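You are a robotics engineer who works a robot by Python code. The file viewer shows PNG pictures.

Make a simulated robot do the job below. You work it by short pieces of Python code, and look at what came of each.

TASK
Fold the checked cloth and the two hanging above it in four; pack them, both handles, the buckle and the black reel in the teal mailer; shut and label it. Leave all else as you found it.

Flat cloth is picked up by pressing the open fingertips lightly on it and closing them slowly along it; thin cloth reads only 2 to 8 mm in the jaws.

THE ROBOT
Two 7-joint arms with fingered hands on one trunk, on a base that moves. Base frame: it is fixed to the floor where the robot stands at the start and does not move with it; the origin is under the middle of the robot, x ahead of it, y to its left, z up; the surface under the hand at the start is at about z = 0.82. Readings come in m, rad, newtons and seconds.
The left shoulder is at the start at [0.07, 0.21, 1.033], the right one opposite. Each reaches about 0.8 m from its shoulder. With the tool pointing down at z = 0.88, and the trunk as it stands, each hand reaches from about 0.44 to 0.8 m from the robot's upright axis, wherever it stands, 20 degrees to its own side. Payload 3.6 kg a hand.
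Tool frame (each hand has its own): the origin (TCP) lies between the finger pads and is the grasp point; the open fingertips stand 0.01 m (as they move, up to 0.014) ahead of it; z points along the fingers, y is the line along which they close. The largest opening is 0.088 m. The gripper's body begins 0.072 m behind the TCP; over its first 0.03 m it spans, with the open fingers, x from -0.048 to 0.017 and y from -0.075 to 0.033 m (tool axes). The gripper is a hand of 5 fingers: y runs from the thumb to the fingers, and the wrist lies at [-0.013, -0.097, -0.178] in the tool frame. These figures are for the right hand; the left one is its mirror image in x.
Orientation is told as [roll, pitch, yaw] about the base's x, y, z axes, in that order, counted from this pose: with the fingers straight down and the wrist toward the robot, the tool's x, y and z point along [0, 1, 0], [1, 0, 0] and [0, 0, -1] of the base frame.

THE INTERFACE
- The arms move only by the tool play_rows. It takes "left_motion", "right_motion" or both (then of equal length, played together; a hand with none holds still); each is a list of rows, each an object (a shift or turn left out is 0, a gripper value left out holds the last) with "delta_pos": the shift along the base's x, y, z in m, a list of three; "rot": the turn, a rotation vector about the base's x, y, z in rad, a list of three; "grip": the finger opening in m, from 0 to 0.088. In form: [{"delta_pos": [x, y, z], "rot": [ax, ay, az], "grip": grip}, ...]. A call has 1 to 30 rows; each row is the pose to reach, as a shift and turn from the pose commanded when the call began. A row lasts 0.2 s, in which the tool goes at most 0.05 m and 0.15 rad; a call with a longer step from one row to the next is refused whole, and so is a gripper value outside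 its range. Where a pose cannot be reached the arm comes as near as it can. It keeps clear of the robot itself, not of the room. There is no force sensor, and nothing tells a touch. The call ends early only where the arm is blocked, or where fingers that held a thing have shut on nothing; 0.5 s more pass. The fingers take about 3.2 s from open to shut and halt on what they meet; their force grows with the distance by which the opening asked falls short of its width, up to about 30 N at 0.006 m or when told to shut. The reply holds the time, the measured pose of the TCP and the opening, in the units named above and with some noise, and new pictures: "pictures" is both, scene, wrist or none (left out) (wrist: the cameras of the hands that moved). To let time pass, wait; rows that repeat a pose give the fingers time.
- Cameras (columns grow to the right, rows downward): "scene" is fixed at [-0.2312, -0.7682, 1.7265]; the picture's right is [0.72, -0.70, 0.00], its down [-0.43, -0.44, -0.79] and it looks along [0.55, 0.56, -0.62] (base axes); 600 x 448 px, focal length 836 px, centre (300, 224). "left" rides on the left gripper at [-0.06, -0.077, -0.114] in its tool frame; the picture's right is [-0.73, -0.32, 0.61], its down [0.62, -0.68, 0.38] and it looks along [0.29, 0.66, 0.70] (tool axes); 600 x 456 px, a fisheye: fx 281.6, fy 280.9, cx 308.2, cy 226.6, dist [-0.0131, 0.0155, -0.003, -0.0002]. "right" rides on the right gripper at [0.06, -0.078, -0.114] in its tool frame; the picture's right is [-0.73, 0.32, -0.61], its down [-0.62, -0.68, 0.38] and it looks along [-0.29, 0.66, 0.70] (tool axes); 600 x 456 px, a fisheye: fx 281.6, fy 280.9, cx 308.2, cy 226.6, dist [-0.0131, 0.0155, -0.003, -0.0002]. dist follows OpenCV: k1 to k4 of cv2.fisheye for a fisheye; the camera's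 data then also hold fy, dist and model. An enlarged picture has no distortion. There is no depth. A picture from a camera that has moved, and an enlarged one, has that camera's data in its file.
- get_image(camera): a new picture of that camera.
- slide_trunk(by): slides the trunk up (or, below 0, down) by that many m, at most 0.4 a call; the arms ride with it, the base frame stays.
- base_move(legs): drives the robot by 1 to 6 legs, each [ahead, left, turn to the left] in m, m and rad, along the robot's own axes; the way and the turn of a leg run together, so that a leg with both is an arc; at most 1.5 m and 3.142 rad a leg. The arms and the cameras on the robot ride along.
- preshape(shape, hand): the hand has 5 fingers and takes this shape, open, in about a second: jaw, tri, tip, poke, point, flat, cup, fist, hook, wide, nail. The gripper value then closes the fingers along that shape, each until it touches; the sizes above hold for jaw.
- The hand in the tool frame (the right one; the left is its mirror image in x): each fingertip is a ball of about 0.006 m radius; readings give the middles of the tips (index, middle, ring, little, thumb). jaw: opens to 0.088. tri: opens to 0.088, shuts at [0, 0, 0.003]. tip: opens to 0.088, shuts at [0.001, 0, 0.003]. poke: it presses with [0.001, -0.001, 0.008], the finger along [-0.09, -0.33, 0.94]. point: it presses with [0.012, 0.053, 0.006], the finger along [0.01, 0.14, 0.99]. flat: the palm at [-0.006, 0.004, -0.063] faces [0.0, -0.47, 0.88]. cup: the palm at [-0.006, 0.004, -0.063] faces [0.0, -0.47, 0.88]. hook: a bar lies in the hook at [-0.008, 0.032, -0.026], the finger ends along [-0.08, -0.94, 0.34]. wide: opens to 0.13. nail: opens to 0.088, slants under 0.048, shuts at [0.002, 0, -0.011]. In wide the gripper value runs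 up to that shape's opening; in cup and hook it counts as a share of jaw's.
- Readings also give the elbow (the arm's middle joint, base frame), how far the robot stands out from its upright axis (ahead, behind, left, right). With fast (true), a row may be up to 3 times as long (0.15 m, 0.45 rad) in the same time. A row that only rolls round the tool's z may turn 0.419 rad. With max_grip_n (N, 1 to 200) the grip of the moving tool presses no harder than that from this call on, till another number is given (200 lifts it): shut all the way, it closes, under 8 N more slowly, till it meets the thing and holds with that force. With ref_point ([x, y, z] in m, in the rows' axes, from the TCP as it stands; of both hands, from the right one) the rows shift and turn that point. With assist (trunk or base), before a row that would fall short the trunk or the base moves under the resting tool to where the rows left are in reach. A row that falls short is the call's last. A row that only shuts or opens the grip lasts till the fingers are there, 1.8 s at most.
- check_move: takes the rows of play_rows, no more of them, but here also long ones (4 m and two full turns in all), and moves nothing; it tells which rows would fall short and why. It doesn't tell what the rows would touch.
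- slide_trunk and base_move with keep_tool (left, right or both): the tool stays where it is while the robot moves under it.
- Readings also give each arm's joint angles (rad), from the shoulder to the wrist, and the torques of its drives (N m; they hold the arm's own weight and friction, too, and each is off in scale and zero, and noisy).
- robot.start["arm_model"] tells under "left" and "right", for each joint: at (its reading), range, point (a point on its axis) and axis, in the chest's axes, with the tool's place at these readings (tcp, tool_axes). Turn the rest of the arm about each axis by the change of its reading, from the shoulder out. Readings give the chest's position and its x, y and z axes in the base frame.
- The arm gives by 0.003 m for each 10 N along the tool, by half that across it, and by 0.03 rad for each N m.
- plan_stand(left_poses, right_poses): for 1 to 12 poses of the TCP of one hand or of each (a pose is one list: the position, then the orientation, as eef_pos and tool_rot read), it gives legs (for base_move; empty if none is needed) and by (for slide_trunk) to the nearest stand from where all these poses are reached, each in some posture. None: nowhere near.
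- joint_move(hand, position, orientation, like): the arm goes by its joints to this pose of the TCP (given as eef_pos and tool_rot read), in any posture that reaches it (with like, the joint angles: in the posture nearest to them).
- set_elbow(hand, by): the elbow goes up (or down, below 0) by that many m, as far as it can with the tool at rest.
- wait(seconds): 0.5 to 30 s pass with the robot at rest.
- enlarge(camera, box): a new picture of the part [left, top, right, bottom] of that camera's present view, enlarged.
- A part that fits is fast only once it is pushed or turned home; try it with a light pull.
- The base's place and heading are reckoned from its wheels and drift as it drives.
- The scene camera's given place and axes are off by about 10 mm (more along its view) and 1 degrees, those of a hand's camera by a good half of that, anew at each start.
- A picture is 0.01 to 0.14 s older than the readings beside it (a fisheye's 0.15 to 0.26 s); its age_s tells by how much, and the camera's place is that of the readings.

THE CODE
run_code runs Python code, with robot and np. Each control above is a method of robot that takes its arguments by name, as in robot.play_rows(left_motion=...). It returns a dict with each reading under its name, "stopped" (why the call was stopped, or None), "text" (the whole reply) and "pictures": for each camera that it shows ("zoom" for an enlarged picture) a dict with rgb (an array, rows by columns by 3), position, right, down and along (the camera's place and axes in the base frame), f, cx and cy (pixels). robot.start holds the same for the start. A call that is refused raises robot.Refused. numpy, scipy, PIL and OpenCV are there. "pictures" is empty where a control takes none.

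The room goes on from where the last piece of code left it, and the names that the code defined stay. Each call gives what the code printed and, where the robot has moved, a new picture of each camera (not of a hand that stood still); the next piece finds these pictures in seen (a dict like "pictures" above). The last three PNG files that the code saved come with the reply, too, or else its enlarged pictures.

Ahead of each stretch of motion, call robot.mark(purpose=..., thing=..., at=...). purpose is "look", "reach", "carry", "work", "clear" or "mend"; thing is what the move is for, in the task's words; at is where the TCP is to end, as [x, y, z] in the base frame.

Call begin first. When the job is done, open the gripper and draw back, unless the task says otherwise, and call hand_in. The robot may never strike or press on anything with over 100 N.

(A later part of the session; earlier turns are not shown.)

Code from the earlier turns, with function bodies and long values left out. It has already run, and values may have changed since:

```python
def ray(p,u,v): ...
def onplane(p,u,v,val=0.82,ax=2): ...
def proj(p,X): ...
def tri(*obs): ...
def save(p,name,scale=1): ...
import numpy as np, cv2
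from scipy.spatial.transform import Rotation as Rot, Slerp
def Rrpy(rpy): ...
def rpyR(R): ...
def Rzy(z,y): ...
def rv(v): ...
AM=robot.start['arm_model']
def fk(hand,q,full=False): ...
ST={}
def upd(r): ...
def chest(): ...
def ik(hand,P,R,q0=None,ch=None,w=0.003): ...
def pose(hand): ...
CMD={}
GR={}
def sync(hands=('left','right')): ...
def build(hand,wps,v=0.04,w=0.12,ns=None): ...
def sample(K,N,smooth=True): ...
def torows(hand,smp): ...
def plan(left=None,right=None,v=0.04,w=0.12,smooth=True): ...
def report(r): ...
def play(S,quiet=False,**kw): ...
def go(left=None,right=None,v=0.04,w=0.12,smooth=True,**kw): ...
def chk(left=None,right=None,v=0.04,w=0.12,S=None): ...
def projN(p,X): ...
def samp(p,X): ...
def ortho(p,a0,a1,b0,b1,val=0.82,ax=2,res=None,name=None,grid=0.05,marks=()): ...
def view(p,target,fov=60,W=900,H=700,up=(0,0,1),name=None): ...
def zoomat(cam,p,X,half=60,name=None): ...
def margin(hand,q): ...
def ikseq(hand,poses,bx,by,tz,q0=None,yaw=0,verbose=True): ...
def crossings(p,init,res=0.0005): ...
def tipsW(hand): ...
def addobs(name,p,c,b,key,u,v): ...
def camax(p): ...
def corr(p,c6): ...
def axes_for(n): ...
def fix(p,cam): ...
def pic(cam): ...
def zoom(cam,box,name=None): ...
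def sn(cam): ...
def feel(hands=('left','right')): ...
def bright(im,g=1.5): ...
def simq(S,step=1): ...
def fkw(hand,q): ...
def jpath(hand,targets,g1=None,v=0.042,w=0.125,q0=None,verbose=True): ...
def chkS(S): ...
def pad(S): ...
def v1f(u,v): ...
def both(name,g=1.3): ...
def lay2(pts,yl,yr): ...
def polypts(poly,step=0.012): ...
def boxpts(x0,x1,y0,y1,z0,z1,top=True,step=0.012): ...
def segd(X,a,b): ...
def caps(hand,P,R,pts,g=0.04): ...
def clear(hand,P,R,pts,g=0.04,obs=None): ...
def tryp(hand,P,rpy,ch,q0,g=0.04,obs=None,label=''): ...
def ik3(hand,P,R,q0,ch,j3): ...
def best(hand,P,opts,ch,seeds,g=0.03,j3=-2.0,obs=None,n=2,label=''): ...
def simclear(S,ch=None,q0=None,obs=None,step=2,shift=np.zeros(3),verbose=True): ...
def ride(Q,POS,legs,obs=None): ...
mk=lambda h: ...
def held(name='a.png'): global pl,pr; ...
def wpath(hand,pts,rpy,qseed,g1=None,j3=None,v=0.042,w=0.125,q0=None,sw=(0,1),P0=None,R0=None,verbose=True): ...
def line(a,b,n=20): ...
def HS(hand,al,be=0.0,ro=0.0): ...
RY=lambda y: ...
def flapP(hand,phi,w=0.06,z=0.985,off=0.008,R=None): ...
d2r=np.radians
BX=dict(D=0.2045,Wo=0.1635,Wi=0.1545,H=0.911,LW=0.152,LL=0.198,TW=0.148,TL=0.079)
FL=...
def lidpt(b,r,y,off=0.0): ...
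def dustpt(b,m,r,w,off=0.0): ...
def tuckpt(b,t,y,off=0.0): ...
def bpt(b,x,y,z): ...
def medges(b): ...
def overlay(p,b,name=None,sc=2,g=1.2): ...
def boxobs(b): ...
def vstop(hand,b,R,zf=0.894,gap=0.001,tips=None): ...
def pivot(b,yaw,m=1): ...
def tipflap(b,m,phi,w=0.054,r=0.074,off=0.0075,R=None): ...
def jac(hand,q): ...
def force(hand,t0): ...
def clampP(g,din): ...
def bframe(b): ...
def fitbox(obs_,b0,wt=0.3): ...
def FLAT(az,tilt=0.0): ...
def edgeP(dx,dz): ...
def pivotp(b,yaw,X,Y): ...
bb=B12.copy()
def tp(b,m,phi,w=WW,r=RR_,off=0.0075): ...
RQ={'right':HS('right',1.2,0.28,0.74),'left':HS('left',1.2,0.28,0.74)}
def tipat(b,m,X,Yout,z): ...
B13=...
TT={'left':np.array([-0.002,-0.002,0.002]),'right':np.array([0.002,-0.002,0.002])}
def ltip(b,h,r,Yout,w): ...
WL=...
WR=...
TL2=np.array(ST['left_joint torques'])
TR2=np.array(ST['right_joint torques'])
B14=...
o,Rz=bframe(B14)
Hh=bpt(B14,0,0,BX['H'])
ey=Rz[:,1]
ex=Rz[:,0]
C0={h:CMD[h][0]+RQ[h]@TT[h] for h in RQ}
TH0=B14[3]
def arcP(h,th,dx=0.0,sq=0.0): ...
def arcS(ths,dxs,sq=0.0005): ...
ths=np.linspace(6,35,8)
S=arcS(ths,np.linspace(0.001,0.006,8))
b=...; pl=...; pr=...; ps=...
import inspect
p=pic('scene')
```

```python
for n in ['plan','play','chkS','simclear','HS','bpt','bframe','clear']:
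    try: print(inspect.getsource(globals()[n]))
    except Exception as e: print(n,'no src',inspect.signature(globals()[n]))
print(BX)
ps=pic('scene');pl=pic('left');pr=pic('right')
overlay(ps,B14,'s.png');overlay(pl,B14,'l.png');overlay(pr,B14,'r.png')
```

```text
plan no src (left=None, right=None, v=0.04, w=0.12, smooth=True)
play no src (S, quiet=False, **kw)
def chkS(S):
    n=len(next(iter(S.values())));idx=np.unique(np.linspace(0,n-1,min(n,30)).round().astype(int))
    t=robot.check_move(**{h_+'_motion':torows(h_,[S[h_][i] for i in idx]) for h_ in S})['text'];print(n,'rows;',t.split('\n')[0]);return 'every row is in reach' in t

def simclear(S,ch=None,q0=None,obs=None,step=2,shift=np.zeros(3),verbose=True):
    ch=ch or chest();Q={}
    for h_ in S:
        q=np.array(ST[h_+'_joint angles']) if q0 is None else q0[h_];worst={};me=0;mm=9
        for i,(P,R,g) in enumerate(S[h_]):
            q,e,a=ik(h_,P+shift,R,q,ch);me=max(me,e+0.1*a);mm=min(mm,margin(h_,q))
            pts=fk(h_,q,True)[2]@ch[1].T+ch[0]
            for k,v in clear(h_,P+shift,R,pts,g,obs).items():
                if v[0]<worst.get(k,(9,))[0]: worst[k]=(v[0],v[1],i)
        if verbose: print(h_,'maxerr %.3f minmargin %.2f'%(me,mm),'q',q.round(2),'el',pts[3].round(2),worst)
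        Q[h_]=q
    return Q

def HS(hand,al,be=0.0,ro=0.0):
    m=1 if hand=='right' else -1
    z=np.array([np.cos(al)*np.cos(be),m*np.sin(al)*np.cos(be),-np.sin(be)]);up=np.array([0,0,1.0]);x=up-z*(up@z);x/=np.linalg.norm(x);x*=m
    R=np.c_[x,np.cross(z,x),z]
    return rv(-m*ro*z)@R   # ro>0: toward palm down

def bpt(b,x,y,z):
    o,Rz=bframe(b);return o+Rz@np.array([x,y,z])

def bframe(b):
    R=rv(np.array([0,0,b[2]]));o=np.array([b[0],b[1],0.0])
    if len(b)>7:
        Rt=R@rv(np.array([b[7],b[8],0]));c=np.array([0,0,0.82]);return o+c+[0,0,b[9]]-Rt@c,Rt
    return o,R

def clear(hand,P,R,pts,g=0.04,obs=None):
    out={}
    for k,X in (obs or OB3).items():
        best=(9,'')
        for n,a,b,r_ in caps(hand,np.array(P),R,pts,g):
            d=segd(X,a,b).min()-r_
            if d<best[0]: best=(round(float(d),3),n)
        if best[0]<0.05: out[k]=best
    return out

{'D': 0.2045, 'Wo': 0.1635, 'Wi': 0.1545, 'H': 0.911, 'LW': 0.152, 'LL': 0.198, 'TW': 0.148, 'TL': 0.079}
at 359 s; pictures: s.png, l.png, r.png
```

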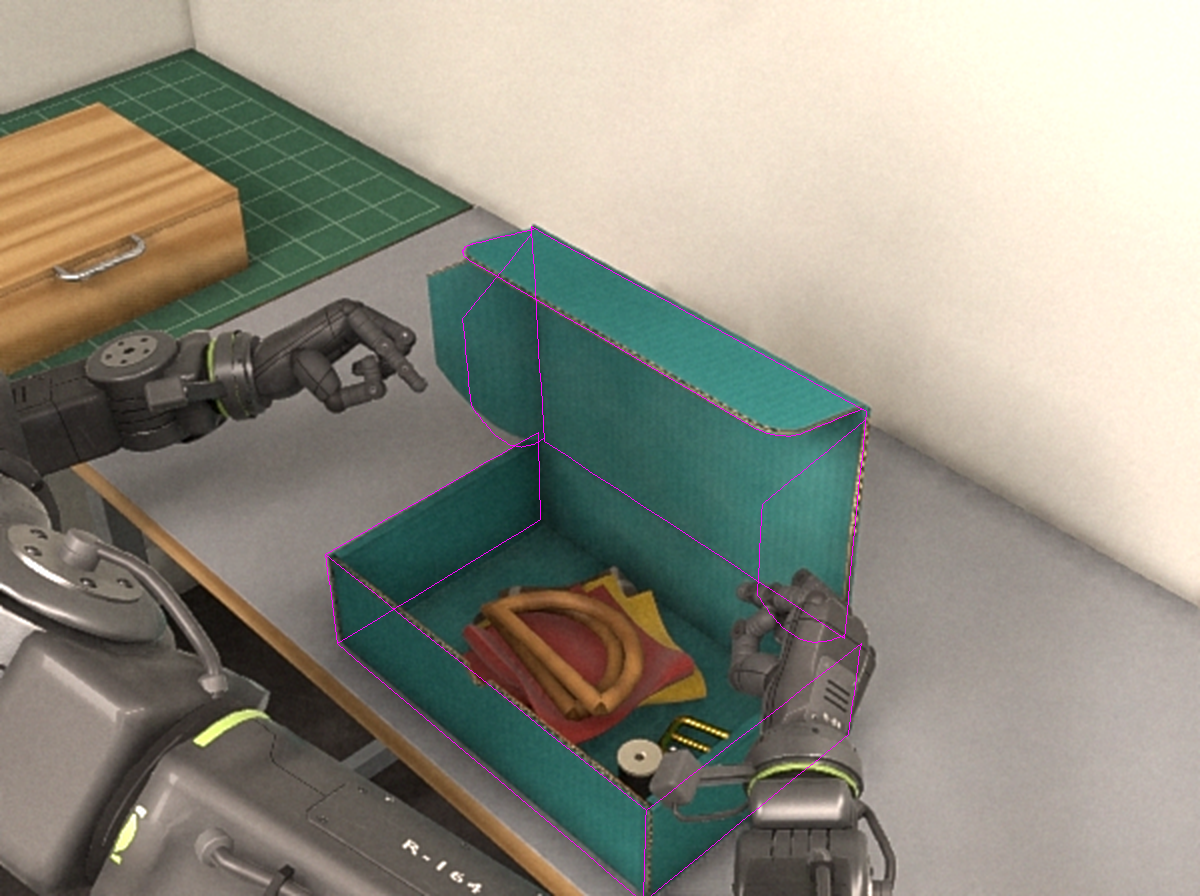

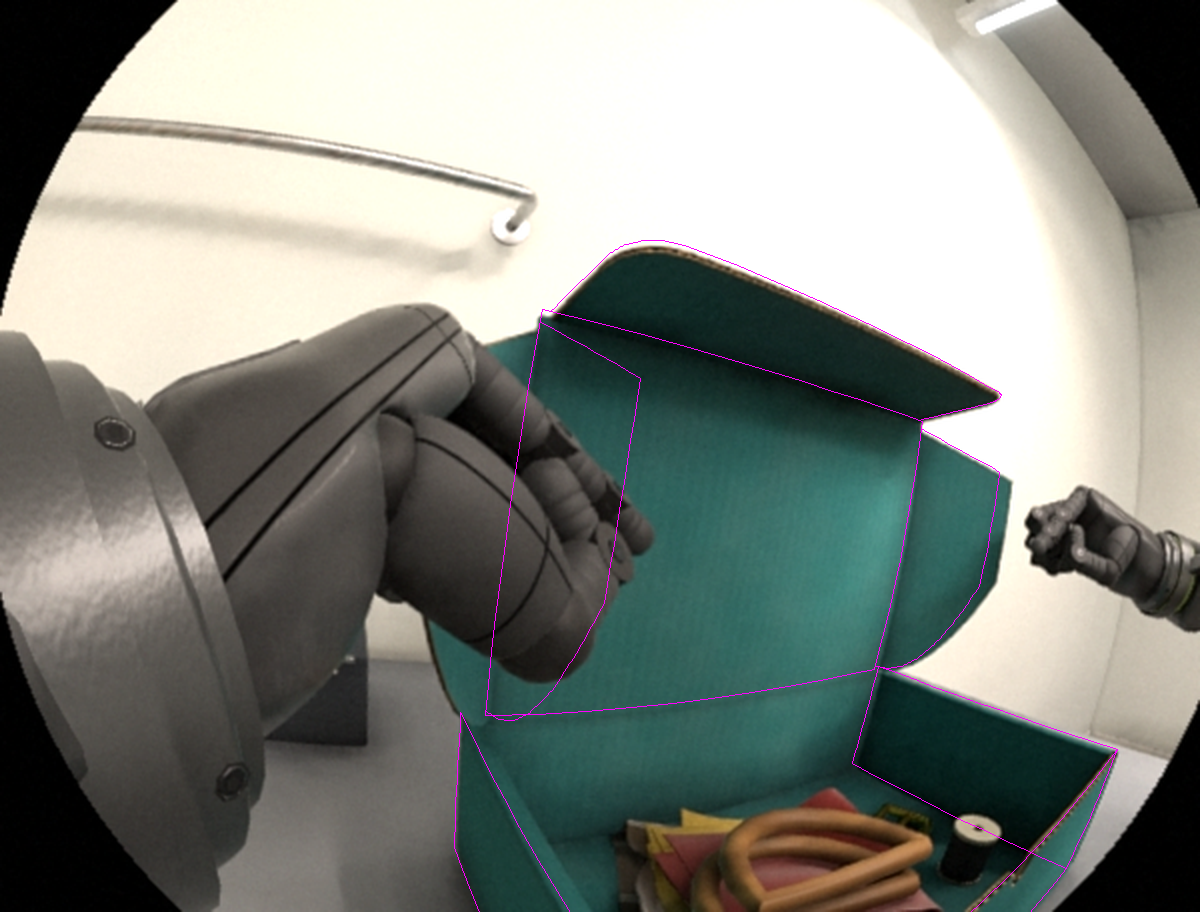

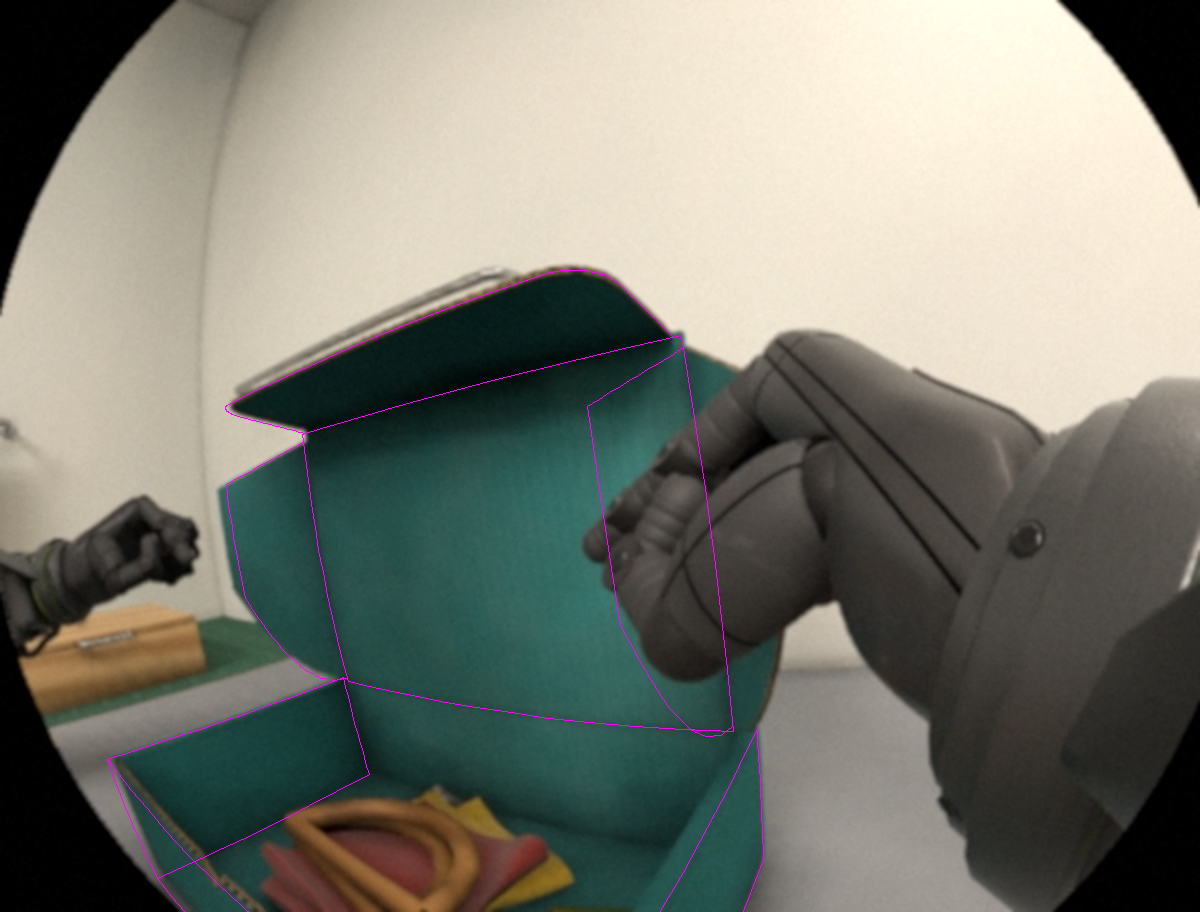

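```python
print(B13.round(3),np.degrees(B13[2:7]).round(1))
for h in ('left','right'):
    print(h,np.array(AM[h]['range']).round(2).tolist(),np.round(ST[h+'_joint angles'],2),ST[h+'_elbow'] if h+'_elbow' in ST else '')
    print(np.array(ST[h+'_fingertips']))
print(chest()); print([k for k in ST])
ch=chest()
for h in ('left','right'):
    print((fk(h,np.array(ST[h+'_joint angles']),True)[2]@ch[1].T+ch[0]).round(3))
```

```text
[ 0.453 -0.138  0.013  0.025  1.014  0.867  1.363] [ 0.7  1.4 58.1 49.7 78.1]
left [[-1.15, 2.97], [-0.4, 2.57], [-2.57, 2.57], [0.03, 2.51], [-2.86, 2.86], [-1.41, 1.41], [-3.0, 3.0]] [-0.05  0.52 -0.28  1.95  2.16 -0.3  -0.82] [-0.067, 0.283, 0.988]
[[-0.0021  0.001   0.0035]
 [ 0.0079 -0.003  -0.0394]
 [ 0.0208 -0.0063 -0.046 ]
 [ 0.0317 -0.008  -0.0515]
 [-0.0056 -0.0023 -0.0349]]
right [[-1.15, 2.97], [-0.4, 2.57], [-2.57, 2.57], [0.03, 2.51], [-2.86, 2.86], [-1.41, 1.41], [-3.0, 3.0]] [ 0.82  1.25 -1.5   1.76  1.    0.76  0.93] [0.002, -0.566, 1.174]
[[ 0.0019 -0.0006  0.0032]
 [-0.0082 -0.002  -0.0387]
 [-0.0211 -0.0058 -0.0462]
 [-0.0309 -0.0068 -0.0509]
 [ 0.0052 -0.003  -0.0345]]
(array([-0.1528, -0.0733,  1.2586]), array([[ 0.9999,  0.0119,  0.0017],
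       [-0.0119,  0.9999, -0.0007],
       [-0.0017,  0.0007,  1.    ]]))
['stopped', 'clock', 'left_eef_pos', 'left_tool_rot', 'left_width', 'left_shape', 'left_fingertips', 'left_joint angles', 'left_joint torques', 'left_elbow', 'right_eef_pos', 'right_tool_rot', 'right_width', 'right_shape', 'right_fingertips', 'right_joint angles', 'right_joint torques', 'right_elbow', 'trunk travel left (down, up)', 'robot x, y, heading', 'stands out', 'chest position', 'chest axes', 'arm_model', "left joints allow a turn about the tool's z of", 'left hand out of reach, approached as far as the arm can', "right joints allow a turn about the tool's z of", 'right hand out of reach, approached as far as the arm can', 'stopped in row 4 (right hand)', 'stopped in row 4 (left hand)']
[[-0.083  0.069  1.259]
 [-0.082  0.137  1.259]
 [-0.086  0.183  1.179]
 [-0.066  0.283  0.988]
 [ 0.027  0.255  0.976]
 [ 0.205  0.173  1.004]
 [ 0.245  0.137  1.014]]
[[-0.086 -0.215  1.259]
 [-0.087 -0.283  1.259]
 [-0.067 -0.371  1.239]
 [ 0.002 -0.566  1.174]
 [ 0.076 -0.546  1.114]
 [ 0.211 -0.449  1.006]
 [ 0.251 -0.413  1.015]]
at 359 s; pictures: none, as the robot has not moved
```

```python
def handpts(hand,g):
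    m=1 if hand=='right' else -1;h=g/2+0.006;out=[]
    def seg(name,A,B,ra,rb,n=5):
        for s in np.linspace(0,1,n): out.append((name,np.array(A)*(1-s)+np.array(B)*s,ra*(1-s)+rb*s))
    t0=(0,-h,0.002);t1=(0.002,-(h+0.047)/2-0.002,-0.027);t2=(0.005,-0.046,-0.06);t3=(0.002,-0.045,-0.095)
    seg('th',t0,t1,0.0065,0.0085);seg('th2',t1,t2,0.0085,0.012);seg('th3',t2,t3,0.012,0.018)
    for x,xm,dz in((0.005,0.009,0),(-0.009,-0.007,0),(-0.023,-0.022,-0.003),(-0.036,-0.037,-0.017)):
        f0=(x,h-0.001,0.002+dz);f1=((x+xm)/2,0.6*h+0.023,-0.03+dz/2);f2=(xm,0.024,-0.062)
        seg('f',f0,f1,0.0065,0.008);seg('f2',f1,f2,0.008,0.011);seg('palm',(xm,0.012,-0.073),(xm*0.7-0.004,-0.04,-0.1),0.013,0.015,6)
    seg('cam',(0.06,-0.078,-0.114),(0.05,-0.09,-0.14),0.022,0.022,3);seg('wr',(-0.013,-0.052,-0.118),(-0.013,-0.097,-0.178),0.036,0.045,4)
    return [o[0] for o in out],np.array([o[1] for o in out])*[m,1,1],np.array([o[2] for o in out])
def lidR(b):
    o,Rz=bframe(b);return Rz@rv(np.array([0,-b[3],0]))   # columns: n, Y, e
def Rhold(hand,yaw,roll,pit):
    m=1 if hand=='right' else -1
    return rv(np.array([0,-pit,0]))@rv(np.array([m*roll,0,0]))@Rrpy([0,0,m*yaw])
def holdpose(b,hand,Rl,g,rt,Yout=0.003,gap=0.0):
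    """Rl orientation in lid frame; thumb tip at r=rt,Yout; nearest finger point touches lid back (+gap)"""
    m=1 if hand=='left' else -1;nm,X,r=handpts(hand,g);L=X@Rl.T;L=L-L[0]+[0,m*(0.152+Yout),rt]
    fi=[i for i in range(len(nm)) if nm[i] in('f','f2') and L[i,2]<0.2 and abs(L[i,1])<0.152]
    if not fi: return None
    k=min(fi,key=lambda i:L[i,0]-r[i]);L[:,0]+=0.0015+gap-(L[k,0]-r[k])
    RL=lidR(b);P=lidpt(b,0,0)+RL@(L[0]-Rl@X[0]);return P,RL@Rl,L,k,nm,r
from scipy.spatial import cKDTree
bh=B13.copy();bh[3]=0;bh[4]=bh[5]=d2r(94);ob=boxobs(bh)
o_=lidpt(bh,0,0);RL_=lidR(bh);KD={k:cKDTree((ob[k]-o_)@RL_) for k in('lid','tuck','dR')}
cands=[]
for g in(0.05,0.065,0.08,0.088):
  for yaw in np.arange(0,1.3,0.15):
    for roll in np.arange(0.15,1.3,0.15):
      for pit in(-0.3,-0.15,0,0.15,0.3,0.45):
        for rt in(0.13,0.145,0.155):
          s=holdpose(bh,'right',Rhold('right',yaw,roll,pit),g,rt)
          if s is None: continue
          P,R,L,k,nm,r=s;w=-L[0,0]
          if not 0.038<w<0.062 or 0.152-abs(L[k,1])<0.015 or L[k,2]>0.183 or nm[k]!='f': continue
          ct=(KD['tuck'].query(L)[0]-r).min();ii=[i for i in range(len(nm)) if nm[i] in('palm','th3','th2','cam','wr')]
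          cl=min((KD['lid'].query(L[ii])[0]-r[ii]).min(),(KD['dR'].query(L[ii])[0]-r[ii]).min())
          if ct>0.008 and cl>0.006: cands.append((g,yaw,roll,pit,rt,w,L[k,2],0.152-abs(L[k,1]),ct,cl))
cands=np.array(cands);print(len(cands))
np.set_printoptions(linewidth=200,suppress=True)
for c in cands[np.argsort(cands[:,2]-cands[:,3]*0.7+cands[:,1]*0.2)][:30]: print(c.round(3))
```

```text
125
[ 0.05   0.6    0.15  -0.3    0.155  0.039  0.146  0.035  0.008  0.009]
[ 0.05   0.3    0.3   -0.3    0.155  0.048  0.145  0.019  0.01   0.011]
[ 0.05   0.45   0.3   -0.3    0.155  0.045  0.148  0.027  0.011  0.011]
[ 0.05   0.6    0.3   -0.3    0.155  0.041  0.152  0.034  0.012  0.012]
[ 0.05   0.45   0.45  -0.15   0.155  0.046  0.16   0.025  0.008  0.014]
[0.05  0.3   0.6   0.    0.13  0.049 0.143 0.016 0.009 0.016]
[ 0.065  0.75   0.3   -0.3    0.155  0.047  0.155  0.05   0.009  0.011]
[ 0.05   0.6    0.45  -0.15   0.155  0.041  0.164  0.032  0.009  0.015]
[ 0.065  0.9    0.3   -0.3    0.155  0.039  0.16   0.057  0.01   0.011]
[ 0.065  0.75   0.45  -0.15   0.155  0.047  0.171  0.047  0.008  0.014]
[ 0.05   0.3    0.45  -0.3    0.155  0.049  0.148  0.018  0.012  0.014]
[ 0.05   0.3    0.45  -0.3    0.145  0.049  0.138  0.018  0.012  0.008]
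[ 0.08   1.05   0.3   -0.3    0.155  0.038  0.166  0.075  0.009  0.007]
[ 0.05   0.3    0.45  -0.3    0.13   0.049  0.123  0.018  0.011  0.006]
[ 0.05   0.45   0.45  -0.3    0.155  0.046  0.152  0.025  0.011  0.014]
[ 0.05   0.45   0.45  -0.3    0.145  0.046  0.142  0.025  0.008  0.007]
[ 0.05   0.3    0.6   -0.15   0.145  0.05   0.149  0.016  0.011  0.016]
[ 0.05   0.3    0.6   -0.15   0.155  0.05   0.159  0.016  0.011  0.016]
[ 0.05   0.3    0.6   -0.15   0.13   0.05   0.134  0.016  0.015  0.015]
[ 0.05   0.6    0.45  -0.3    0.155  0.042  0.157  0.032  0.012  0.015]
[ 0.05   0.6    0.45  -0.3    0.145  0.042  0.147  0.032  0.008  0.007]
[ 0.05   0.45   0.6   -0.15   0.13   0.047  0.139  0.023  0.009  0.01 ]
[ 0.05   0.45   0.6   -0.15   0.155  0.047  0.164  0.023  0.009  0.017]
[ 0.065  0.75   0.45  -0.3    0.155  0.049  0.163  0.047  0.009  0.014]
[ 0.065  0.6    0.6   -0.15   0.155  0.055  0.172  0.036  0.008  0.017]
[ 0.05   0.6    0.6   -0.15   0.155  0.042  0.169  0.029  0.01   0.018]
[ 0.065  0.9    0.45  -0.3    0.155  0.041  0.168  0.053  0.012  0.014]
[ 0.08   0.9    0.45  -0.3    0.155  0.052  0.17   0.064  0.009  0.012]
[ 0.088  0.9    0.45  -0.3    0.155  0.057  0.171  0.07   0.009  0.011]
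[0.05  0.45  0.75  0.    0.13  0.045 0.151 0.02  0.01  0.02 ]
at 359 s; pictures: none, as the robot has not moved
```

```python
cands=[]
for g in(0.05,0.065,0.08):
  for yaw in np.arange(-0.3,1.3,0.15):
    for roll in np.arange(0.3,1.75,0.15):
      for pit in(-0.3,-0.15,0,0.15,0.3,0.45,0.6):
        for rt in(0.125,0.14,0.152):
          s=holdpose(bh,'right',Rhold('right',yaw,roll,pit),g,rt)
          if s is None: continue
          P,R,L,k,nm,r=s;w=-L[0,0]
          if not 0.038<w<0.062 or 0.152-abs(L[k,1])<0.015 or L[k,2]>0.183 or nm[k]!='f': continue
          ct=(KD['tuck'].query(L)[0]-r).min();ii=[i for i in range(len(nm)) if nm[i] in('palm','th3','th2','cam','wr')]
          cl=min((KD['lid'].query(L[ii])[0]-r[ii]).min(),(KD['dR'].query(L[ii])[0]-r[ii]).min())
          if ct>0.007 and cl>0.006: cands.append((g,yaw,roll,pit,rt,w,L[k,2],0.152-abs(L[k,1]),ct,cl))
cands=np.array(cands);print(len(cands))
import time;t0=time.time()
ch=chest();qr=np.array(ST['right_joint angles']);res=[]
seen_={}
for c in cands:
    key=tuple(c[1:4].round(2))
    if key in seen_: continue
    seen_[key]=1
    P,R=holdpose(bh,'right',Rhold('right',*c[1:4]),c[0],c[4])[:2]
    q,e,a=ik('right',P,R,qr,ch);wr=P+R@np.array([-0.013,-0.097,-0.178])
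    res.append((c,q,e+0.1*a,margin('right',q),wr))
print(time.time()-t0,len(res),ST['trunk travel left (down, up)'],ST['stands out'])
for c,q,e,mg,wr in sorted(res,key=lambda x:x[4][0])[:45]: print(c.round(3),q.round(2),'e%.3f m%.2f'%(e,mg),wr.round(2))
```

```text
147
2.2699012756347656 62 [-0.794, 0.146] [0.53, 0.27, 0.43, 0.56]
[0.065 0.3   0.75  0.15  0.125 0.06  0.154 0.017 0.009 0.019] [ 1.84  0.98 -2.37  1.59  0.62  0.35  1.66] e0.000 m0.20 [ 0.33 -0.44  1.14]
[0.05  0.3   0.6   0.    0.125 0.049 0.138 0.016 0.012 0.016] [ 1.14  1.03 -1.25  1.56  1.83 -0.61  0.12] e0.000 m0.80 [ 0.35 -0.42  1.17]
[0.065 0.45  1.05  0.15  0.125 0.053 0.167 0.016 0.012 0.024] [ 1.42  1.   -1.92  1.34  0.49  0.73  1.71] e0.000 m0.64 [ 0.35 -0.47  1.09]
[0.05  0.45  0.9   0.15  0.125 0.041 0.157 0.016 0.013 0.023] [ 1.56  0.99 -2.06  1.39  0.46  0.61  1.7 ] e0.000 m0.51 [ 0.35 -0.46  1.11]
[0.065 0.45  1.05  0.    0.125 0.058 0.158 0.016 0.02  0.025] [ 1.51  0.98 -2.05  1.35  0.46  0.71  1.88] e0.000 m0.52 [ 0.35 -0.47  1.09]
[0.05  0.45  0.75  0.    0.125 0.045 0.146 0.02  0.012 0.02 ] [ 1.85  0.88 -2.42  1.44  0.49  0.53  1.84] e0.000 m0.14 [ 0.36 -0.45  1.14]
[0.05  0.45  0.9   0.    0.125 0.045 0.149 0.016 0.02  0.023] [ 1.67  0.94 -2.22  1.37  0.44  0.62  1.88] e0.000 m0.35 [ 0.36 -0.46  1.12]
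[ 0.05   0.3    0.6   -0.15   0.125  0.05   0.129  0.016  0.017  0.015] [ 1.97  0.8  -2.53  1.47  0.02  0.42  2.5 ] e0.000 m0.04 [ 0.37 -0.42  1.17]
[ 0.05   0.45   0.9   -0.15   0.125  0.048  0.141  0.016  0.027  0.023] [ 1.75  0.87 -2.36  1.33  0.44  0.67  2.05] e0.000 m0.21 [ 0.37 -0.46  1.12]
[0.05  0.6   0.45  0.    0.152 0.04  0.169 0.032 0.008 0.014] [ 2.05  0.79 -2.53  1.49  0.13  0.45  2.03] e0.000 m0.04 [ 0.37 -0.42  1.2 ]
[0.05  0.6   0.6   0.    0.152 0.04  0.174 0.029 0.007 0.018] [ 1.99  0.82 -2.53  1.45  0.4   0.55  1.83] e0.000 m0.04 [ 0.37 -0.44  1.18]
[0.05  0.6   0.9   0.    0.125 0.04  0.155 0.021 0.012 0.023] [ 1.58  0.92 -2.1   1.29  0.38  0.74  1.8 ] e0.000 m0.46 [ 0.37 -0.46  1.11]
[0.05  0.6   1.05  0.    0.125 0.04  0.158 0.016 0.018 0.025] [ 1.44  0.92 -1.97  1.21  0.44  0.85  1.79] e0.000 m0.56 [ 0.37 -0.47  1.08]
[ 0.05   0.45   0.75  -0.15   0.125  0.047  0.138  0.02   0.019  0.02 ] [ 1.89  0.8  -2.53  1.37  0.44  0.6   2.05] e0.000 m0.04 [ 0.37 -0.45  1.15]
[ 0.065  0.75   1.2   -0.3    0.125  0.057  0.159  0.017  0.024  0.027] [ 1.39  0.89 -1.96  1.13  0.47  0.98  1.97] e0.000 m0.43 [ 0.37 -0.48  1.06]
[ 0.05   0.6    1.05  -0.15   0.125  0.044  0.151  0.016  0.025  0.025] [ 1.51  0.9  -2.07  1.2   0.42  0.84  1.96] e0.000 m0.49 [ 0.37 -0.47  1.09]
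[ 0.065  0.75   1.2   -0.15   0.125  0.051  0.168  0.017  0.015  0.027] [ 1.34  0.88 -1.89  1.11  0.49  1.02  1.83] e0.000 m0.40 [ 0.38 -0.48  1.06]
[ 0.05   0.45   0.6   -0.15   0.125  0.047  0.134  0.023  0.01   0.01 ] [ 1.95  0.78 -2.53  1.41  0.2   0.51  2.22] e0.000 m0.04 [ 0.38 -0.43  1.17]
[ 0.05   0.6    0.9   -0.15   0.125  0.044  0.148  0.021  0.019  0.023] [ 1.65  0.88 -2.22  1.25  0.37  0.77  1.97] e0.000 m0.34 [ 0.38 -0.46  1.12]
[ 0.05   0.6    1.05  -0.3    0.125  0.047  0.143  0.016  0.034  0.026] [ 1.57  0.87 -2.17  1.18  0.41  0.85  2.12] e0.000 m0.39 [ 0.38 -0.47  1.1 ]
[0.065 0.75  1.2   0.    0.125 0.044 0.177 0.017 0.008 0.026] [ 1.3   0.86 -1.83  1.07  0.5   1.07  1.69] e0.000 m0.34 [ 0.38 -0.48  1.06]
[ 0.05   0.45   0.9   -0.3    0.125  0.05   0.133  0.016  0.035  0.023] [ 1.8   0.8  -2.47  1.27  0.44  0.73  2.23] e0.000 m0.09 [ 0.38 -0.46  1.13]
[ 0.05   0.6    0.75  -0.15   0.125  0.043  0.144  0.025  0.012  0.018] [ 1.8   0.82 -2.4   1.3   0.37  0.7   1.97] e0.000 m0.16 [ 0.38 -0.45  1.14]
[ 0.05   0.75   1.05  -0.15   0.125  0.039  0.158  0.02   0.018  0.026] [ 1.44  0.86 -2.    1.1   0.41  0.96  1.85] e0.000 m0.45 [ 0.39 -0.48  1.08]
[ 0.05   0.6    0.6   -0.15   0.152  0.042  0.166  0.029  0.008  0.018] [ 1.98  0.77 -2.53  1.36  0.25  0.64  2.09] e0.000 m0.04 [ 0.39 -0.44  1.19]
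[ 0.05   0.45   0.75  -0.3    0.125  0.049  0.13   0.02   0.027  0.02 ] [ 1.88  0.75 -2.53  1.29  0.3   0.68  2.31] e0.000 m0.04 [ 0.39 -0.45  1.15]
[ 0.05   0.6    0.9   -0.3    0.125  0.046  0.14   0.021  0.027  0.024] [ 1.7   0.82 -2.32  1.2   0.37  0.82  2.14] e0.000 m0.24 [ 0.39 -0.46  1.12]
[ 0.05   0.3    0.6   -0.3    0.125  0.05   0.121  0.016  0.023  0.016] [ 1.22  0.91 -1.29  1.36  1.9  -0.91  0.22] e0.000 m0.50 [ 0.39 -0.42  1.18]
[ 0.05   0.75   1.05  -0.3    0.125  0.043  0.15   0.02   0.026  0.026] [ 1.49  0.84 -2.08  1.09  0.4   0.96  2.01] e0.000 m0.45 [ 0.39 -0.48  1.09]
[ 0.05   0.6    0.45  -0.15   0.152  0.041  0.161  0.032  0.008  0.014] [ 2.02  0.73 -2.53  1.39  0.02  0.58  2.26] e0.000 m0.04 [ 0.39 -0.42  1.21]
[ 0.065  0.9    1.2   -0.15   0.125  0.044  0.176  0.02   0.008  0.026] [ 1.3   0.82 -1.85  0.98  0.48  1.15  1.74] e0.000 m0.26 [ 0.39 -0.48  1.05]
[ 0.05   0.75   0.9   -0.15   0.125  0.038  0.154  0.025  0.013  0.024] [ 1.57  0.85 -2.12  1.16  0.33  0.89  1.88] e0.000 m0.45 [ 0.39 -0.47  1.11]
[ 0.05   0.9    1.2   -0.3    0.125  0.039  0.16   0.015  0.023  0.027] [ 1.33  0.8  -1.91  0.96  0.48  1.13  1.88] e0.000 m0.28 [ 0.39 -0.48  1.05]
[ 0.065  0.75   0.6   -0.15   0.152  0.048  0.175  0.043  0.007  0.017] [ 1.94  0.76 -2.5   1.32  0.29  0.74  1.94] e0.000 m0.07 [ 0.39 -0.44  1.19]
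[ 0.05   0.3    0.45  -0.3    0.125  0.049  0.118  0.018  0.012  0.006] [ 1.33  0.89 -1.39  1.38  1.8  -0.95  0.26] e0.000 m0.46 [ 0.39 -0.4   1.2 ]
[ 0.05   0.45   0.6   -0.3    0.125  0.048  0.126  0.023  0.017  0.012] [ 1.92  0.72 -2.53  1.31  0.09  0.64  2.45] e0.000 m0.04 [ 0.39 -0.43  1.17]
[ 0.065  0.9    1.05  -0.3    0.125  0.049  0.164  0.028  0.012  0.025] [ 1.44  0.82 -2.01  1.04  0.38  1.06  1.9 ] e0.000 m0.36 [ 0.4  -0.48  1.08]
[ 0.05   0.6    0.75  -0.3    0.125  0.045  0.136  0.025  0.02   0.019] [ 1.82  0.74 -2.49  1.22  0.36  0.79  2.14] e0.000 m0.08 [ 0.4  -0.45  1.14]
[ 0.065  0.75   0.45  -0.15   0.152  0.047  0.168  0.047  0.007  0.013] [ 2.    0.71 -2.53  1.35  0.13  0.68  2.06] e0.000 m0.04 [ 0.4  -0.42  1.21]
[ 0.05   0.75   0.9   -0.3    0.125  0.042  0.147  0.025  0.021  0.024] [ 1.61  0.81 -2.2   1.11  0.33  0.92  2.04] e0.000 m0.36 [ 0.4  -0.47  1.11]
[ 0.05   0.3    0.3   -0.3    0.152  0.048  0.142  0.019  0.009  0.008] [ 1.46  0.86 -1.47  1.4   1.71 -1.05  0.32] e0.000 m0.36 [ 0.4  -0.38  1.24]
[ 0.065  1.05   1.2   -0.3    0.125  0.043  0.176  0.022  0.009  0.027] [ 1.3   0.77 -1.87  0.89  0.47  1.24  1.78] e0.000 m0.17 [ 0.4  -0.48  1.05]
[ 0.05   0.45   0.45  -0.3    0.152  0.046  0.149  0.025  0.01   0.012] [ 2.02  0.69 -2.53  1.34 -0.17  0.65  2.66] e0.000 m0.04 [ 0.4  -0.41  1.22]
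[ 0.05   0.6    0.6   -0.3    0.125  0.044  0.132  0.029  0.012  0.008] [ 1.88  0.7  -2.53  1.23  0.22  0.75  2.23] e0.000 m0.04 [ 0.4  -0.43  1.17]
[ 0.065  0.9    0.9   -0.3    0.125  0.048  0.159  0.036  0.008  0.021] [ 1.55  0.8  -2.12  1.06  0.3   1.02  1.94] e0.000 m0.40 [ 0.4  -0.47  1.11]
at 359 s; pictures: none, as the robot has not moved
```

```python
def Rhold(hand,yaw,roll,pit):
    m=1 if hand=='right' else -1
    return rv(np.array([0,0,m*yaw]))@rv(np.array([m*roll,0,0]))@rv(np.array([0,-pit,0]))@Rrpy([0,0,0])
cands=[]
for g in(0.045,0.055,0.065):
  for yaw in (0.25,0.35,0.45,0.55,0.65):
    for roll in np.arange(0.45,1.65,0.15):
      for pit in(-0.3,-0.15,0,0.15,0.3,0.45):
        for rt in(0.15,0.135,0.12):
          s=holdpose(bh,'right',Rhold('right',yaw,roll,pit),g,rt)
          if s is None: continue
          P,R,L,k,nm,r=s;w=-L[0,0]
          if not 0.04<w<0.062 or 0.152-abs(L[k,1])<0.02 or L[k,2]>0.178 or nm[k]!='f': continue
          ct=(KD['tuck'].query(L)[0]-r).min();ii=[i for i in range(len(nm)) if nm[i] in('palm','th3','th2','cam','wr')]
          cl=min((KD['lid'].query(L[ii])[0]-r[ii]).min(),(KD['dR'].query(L[ii])[0]-r[ii]).min())
          if ct>0.01 and cl>0.008: cands.append((g,yaw,roll,pit,rt,w,L[k,2],0.152-abs(L[k,1]),ct,cl));break
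cands=np.array(cands);print(len(cands))
def bth(th,b=None):
    b=(B13 if b is None else b).copy();b[3]=d2r(th);b[4]=b[5]=d2r(94);return b
t0=time.time();out={'left':[],'right':[]};sn={}
for c in cands:
    key=tuple(c[1:4].round(2))
    if key in sn: continue
    sn[key]=1
    for h in('left','right'):
        q=np.array(ST[h+'_joint angles']);j3=-1.5 if h=='right' else -0.8;Q=[];E=0
        for th in(0,30,58):
            P,R=holdpose(bth(th),h,Rhold(h,*c[1:4]),c[0],c[4])[:2];q,e=ik3(h,P,R,q,ch,j3);Q.append(q);E=max(E,e)
        out[h].append((c,min(margin(h,q) for q in Q)-10*E,Q))
print(time.time()-t0)
for h in out:
    print(h)
    for c,mg,Q in sorted(out[h],key=lambda x:-x[1])[:14]: print(c.round(3),'m%.2f'%mg,Q[0].round(1),Q[2].round(1))
```

```text
221
12.235214948654175
left
[0.055 0.65  0.75  0.3   0.12  0.048 0.138 0.027 0.017 0.018] m0.61 [ 0.8  0.7 -0.8  1.5  1.7 -0.8  0.1] [ 0.3  0.8 -0.8  1.8  0.1  0.4  0.6]
[0.055 0.45  0.9   0.15  0.15  0.053 0.16  0.021 0.016 0.023] m0.58 [ 0.9  0.7 -0.8  1.5  1.7 -0.8  0.3] [ 0.2  0.9 -0.8  1.9  0.3  0.3  0.7]
[0.055 0.55  0.75  0.3   0.135 0.051 0.153 0.022 0.011 0.021] m0.56 [ 0.8  0.7 -0.8  1.6  1.5 -0.7  0.3] [ 0.2  0.8 -0.8  1.8  0.4  0.4  0.3]
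[0.045 0.55  0.6   0.3   0.12  0.04  0.136 0.021 0.013 0.016] m0.56 [ 0.8  0.7 -0.8  1.6  1.4 -0.8  0.3] [ 0.2  0.8 -0.8  1.8  0.6  0.4 -0. ]
[0.055 0.45  0.75  0.15  0.135 0.052 0.146 0.023 0.014 0.019] m0.54 [ 0.9  0.7 -0.8  1.6  1.5 -0.9  0.4] [ 0.2  0.8 -0.8  1.9  0.6  0.3  0.2]
[0.045 0.45  0.6   0.15  0.12  0.042 0.13  0.021 0.014 0.012] m0.51 [ 0.9  0.7 -0.8  1.6  1.3 -0.9  0.4] [ 0.2  0.8 -0.8  1.9  1.   0.2 -0.3]
[0.065 0.45  0.6   0.3   0.12  0.061 0.141 0.021 0.011 0.018] m0.49 [ 0.8  0.7 -0.8  1.8  1.1 -0.7  0.6] [ 0.1  0.8 -0.8  1.8  0.7  0.5 -0.1]
[0.055 0.35  0.9   0.    0.15  0.053 0.154 0.023 0.019 0.022] m0.48 [ 0.9  0.7 -0.8  1.5  1.7 -0.9  0.4] [ 0.2  0.9 -0.8  1.9  0.2  0.2  0.8]
[0.045 0.55  0.75  0.15  0.15  0.04  0.16  0.024 0.013 0.02 ] m0.46 [ 0.9  0.6 -0.8  1.5  1.6 -1.   0.2] [ 0.2  0.9 -0.8  2.   0.4  0.2  0.4]
[0.055 0.35  0.75  0.    0.15  0.053 0.153 0.023 0.013 0.018] m0.42 [ 0.9  0.7 -0.8  1.5  1.5 -1.   0.5] [ 0.2  0.9 -0.8  2.   1.1  0.1 -0.3]
[0.045 0.45  0.9   0.    0.15  0.041 0.154 0.024 0.022 0.022] m0.38 [ 0.9  0.6 -0.8  1.3  1.8 -1.   0.2] [ 0.3  0.9 -0.8  1.9 -0.2  0.2  1.2]
[0.055 0.65  0.75  0.15  0.15  0.046 0.161 0.034 0.01  0.016] m0.38 [ 1.   0.6 -0.8  1.4  1.7 -1.   0.1] [ 0.3  0.9 -0.8  2.  -0.1  0.1  0.9]
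[ 0.045  0.25   0.9   -0.15   0.15   0.043  0.149  0.02   0.026  0.021] m0.38 [ 0.9  0.6 -0.8  1.4  1.7 -1.   0.4] [ 0.3  0.9 -0.8  2.   0.1  0.1  1. ]
[0.045 0.45  0.75  0.    0.15  0.041 0.153 0.025 0.016 0.019] m0.35 [ 1.   0.6 -0.8  1.4  1.6 -1.1  0.3] [ 0.2  0.9 -0.8  2.   1.   0.  -0.1]
right
[0.055 0.65  0.75  0.3   0.12  0.048 0.138 0.027 0.017 0.018] m0.44 [ 1.3  0.9 -1.5  1.3 -0.5  0.8  2.6] [ 0.8  1.1 -1.5  1.6  0.6  0.8  0.4]
[0.045 0.65  0.9   0.3   0.15  0.041 0.164 0.022 0.017 0.024] m0.39 [ 1.3  0.9 -1.5  1.2 -0.4  0.9  2.6] [ 0.8  1.2 -1.5  1.6  0.5  0.9  0.7]
[0.055 0.65  0.75  0.45  0.135 0.049 0.159 0.02  0.01  0.022] m0.39 [ 1.3  1.  -1.5  1.4 -0.4  0.6  2.5] [ 0.7  1.1 -1.5  1.6  0.7  1.   0.4]
[0.055 0.65  1.05  0.3   0.15  0.051 0.164 0.024 0.019 0.025] m0.38 [ 1.3  0.9 -1.5  1.1 -0.3  1.   2.6] [ 0.8  1.1 -1.5  1.5  0.4  1.   0.9]
[0.055 0.65  0.9   0.15  0.15  0.047 0.16  0.033 0.015 0.021] m0.33 [ 1.3  0.8 -1.5  1.  -0.5  1.1  2.7] [ 0.9  1.2 -1.5  1.7  0.4  0.7  0.8]
[0.065 0.65  0.9   0.45  0.135 0.06  0.159 0.02  0.015 0.024] m0.32 [ 1.2  1.  -1.5  1.3 -0.3  0.7  2.5] [ 0.7  1.1 -1.5  1.5  0.6  1.1  0.6]
[0.065 0.55  0.9   0.3   0.15  0.061 0.168 0.023 0.011 0.023] m0.31 [ 1.3  1.  -1.5  1.4 -0.4  0.7  2.7] [ 0.7  1.2 -1.5  1.6  0.6  1.   0.6]
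[0.055 0.55  0.75  0.3   0.135 0.051 0.153 0.022 0.011 0.021] m0.31 [ 1.3  1.  -1.5  1.4 -0.6  0.7  2.7] [ 0.7  1.2 -1.5  1.6  0.7  0.9  0.3]
[0.055 0.65  0.75  0.15  0.15  0.046 0.161 0.034 0.01  0.016] m0.31 [ 1.4  0.9 -1.5  1.1 -0.6  1.   2.7] [ 0.8  1.3 -1.5  1.8  0.6  0.6  0.5]
[0.045 0.55  1.05  0.15  0.15  0.042 0.159 0.022 0.025 0.025] m0.30 [ 1.3  0.8 -1.5  1.  -0.4  1.   2.7] [ 0.8  1.2 -1.5  1.6  0.4  0.9  0.9]
[0.055 0.65  1.2   0.3   0.15  0.052 0.162 0.022 0.026 0.027] m0.30 [ 1.2  0.8 -1.5  1.  -0.2  1.1  2.6] [ 0.8  1.1 -1.5  1.4  0.3  1.1  1.1]
[0.045 0.55  0.6   0.3   0.12  0.04  0.136 0.021 0.013 0.016] m0.28 [ 1.3  1.  -1.5  1.4 -0.8  0.6  2.7] [ 0.7  1.2 -1.5  1.7  0.9  0.9  0.1]
[ 0.045  0.25   0.45  -0.3    0.15   0.041  0.137  0.022  0.013  0.01 ] m0.27 [ 1.5  0.8 -1.5  1.2  1.9 -1.1  0.1] [ 0.8  1.3 -1.5  2.1  2.2  0.4 -1. ]
[0.045 0.55  0.9   0.15  0.15  0.041 0.159 0.023 0.019 0.023] m0.27 [ 1.3  0.9 -1.5  1.1 -0.5  1.   2.7] [ 0.8  1.2 -1.5  1.7  0.5  0.8  0.7]
at 359 s; pictures: none, as the robot has not moved
```

```python
HP=(0.5,0.8,0.18);GH=0.055;RT=0.138
b0=B13.copy()
def hold(b,h,th=None,Yout=0.003,gap=0.0):
    b=b.copy()
    if th is not None: b[3]=d2r(th)
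    return holdpose(b,h,Rhold(h,*HP),GH,RT,Yout,gap)
s=hold(b0,'right');print(s[2][0].round(3),s[2][s[3]].round(3),s[0].round(3),rpyR(s[1]).round(2));print(s[1].round(2))
W={}
for h,m in(('left',1),('right',-1)):
    P,R=hold(b0,h)[:2];Rm=rv(0.35*Rot.from_matrix(R@CMD[h][1].T).as_rotvec())@CMD[h][1]
    W[h]=[(bpt(b0,-0.10,m*(0.152+0.062),1.035),Rm,0.0),(bpt(b0,-0.02,m*(0.152+0.095),P[2]+0.01),R,0.0)]
S=plan(**W);chkS(S);simclear(S,obs=boxobs(b0),step=1)
SS={h:S[h]+[(hold(b0,h,th)[0],hold(b0,h,th)[1],0.0) for th in (1,10,20,30,40,50,58)] for h in S}
chkS(SS)
```

```text
[-0.051 -0.155  0.138] [ 0.008 -0.128  0.15 ] [ 0.431 -0.283  1.054] [ 0.8  -0.15  0.38]
[[-0.36  0.92 -0.17]
 [ 0.61  0.37  0.7 ]
 [ 0.71  0.15 -0.69]]
7 rows; every row is in reach
left maxerr 0.000 minmargin 0.53 q [ 0.87  0.89 -0.8   1.46  1.93 -0.89  0.  ] el [0.09 0.36 1.14] {'dL': (0.017, 'fing2', 0)}
right maxerr 0.000 minmargin 0.41 q [ 1.59  0.97 -1.98  1.02 -0.15  1.    2.4 ] el [ 0.1  -0.52  1.25] {'dR': (0.015, 'fing', 0)}
14 rows; every row is in reach
at 359 s; pictures: scene
```

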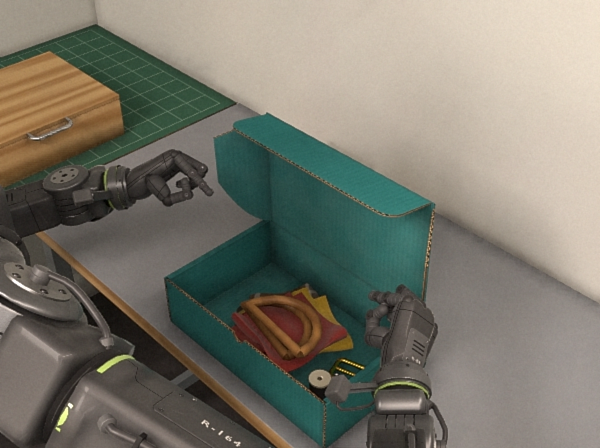

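```python
robot.mark(purpose='reach',thing='teal mailer lid and its dust flaps',at=hold(b0,'right')[0].round(3).tolist())
play(S)
for h in('left','right'): upd(robot.preshape(shape='jaw',hand=h))
GR['left']=GR['right']=0.088
feel();print(np.round(ST['left_joint angles'],2),np.round(ST['right_joint angles'],2))
ps=pic('scene');pl=pic('left');pr=pic('right')
overlay(ps,b0,'s.png');overlay(pl,b0,'l.png');overlay(pr,b0,'r.png')
```

```text
t=361.5 stopped=None
 left p=[0.4286 0.1094 1.0647] rpy=[-0.805 -0.148 -0.361] w=0.0000 err=[-0.0008  0.0007  0.0007] q=[ 0.89  0.92 -0.85  1.48  1.97 -0.86 -0.01]
 right p=[ 0.4352 -0.3854  1.0637] rpy=[ 0.801 -0.147  0.386] w=0.0000 err=[-0.0007 -0.0001 -0.0003] q=[ 1.56  1.   -1.9   1.05 -0.21  1.    2.43]
left cmd [0.4294 0.1087 1.064 ] err [-0.0007  0.0006  0.0007] w 0.087 tq [14.38, 7.01, 4.66, 5.16, 0.41, 0.32, 0.36]
    tips [[-0.0047, 0.0459, 0.004], [0.009, 0.0489, 0.0043], [-0.0001, -0.0501, 0.0007]] lowest [1.0661 1.0565 1.0508 1.0512 1.0509]
right cmd [ 0.4359 -0.3853  1.064 ] err [-0.0006 -0.0001 -0.0003] w 0.0802 tq [13.22, -0.28, 5.57, -0.41, 0.64, -0.04, 0.07]
    tips [[0.0046, 0.0423, 0.0037], [-0.0088, 0.0426, 0.0034], [0.0002, -0.0469, 0.002]] lowest [1.0646 1.0553 1.0464 1.0462 1.0496]
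[ 0.89  0.92 -0.85  1.48  1.97 -0.86 -0.01] [ 1.56  1.   -1.9   1.05 -0.21  1.    2.43]
at 363 s; pictures: scene, right, left, s.png, l.png, r.png
```

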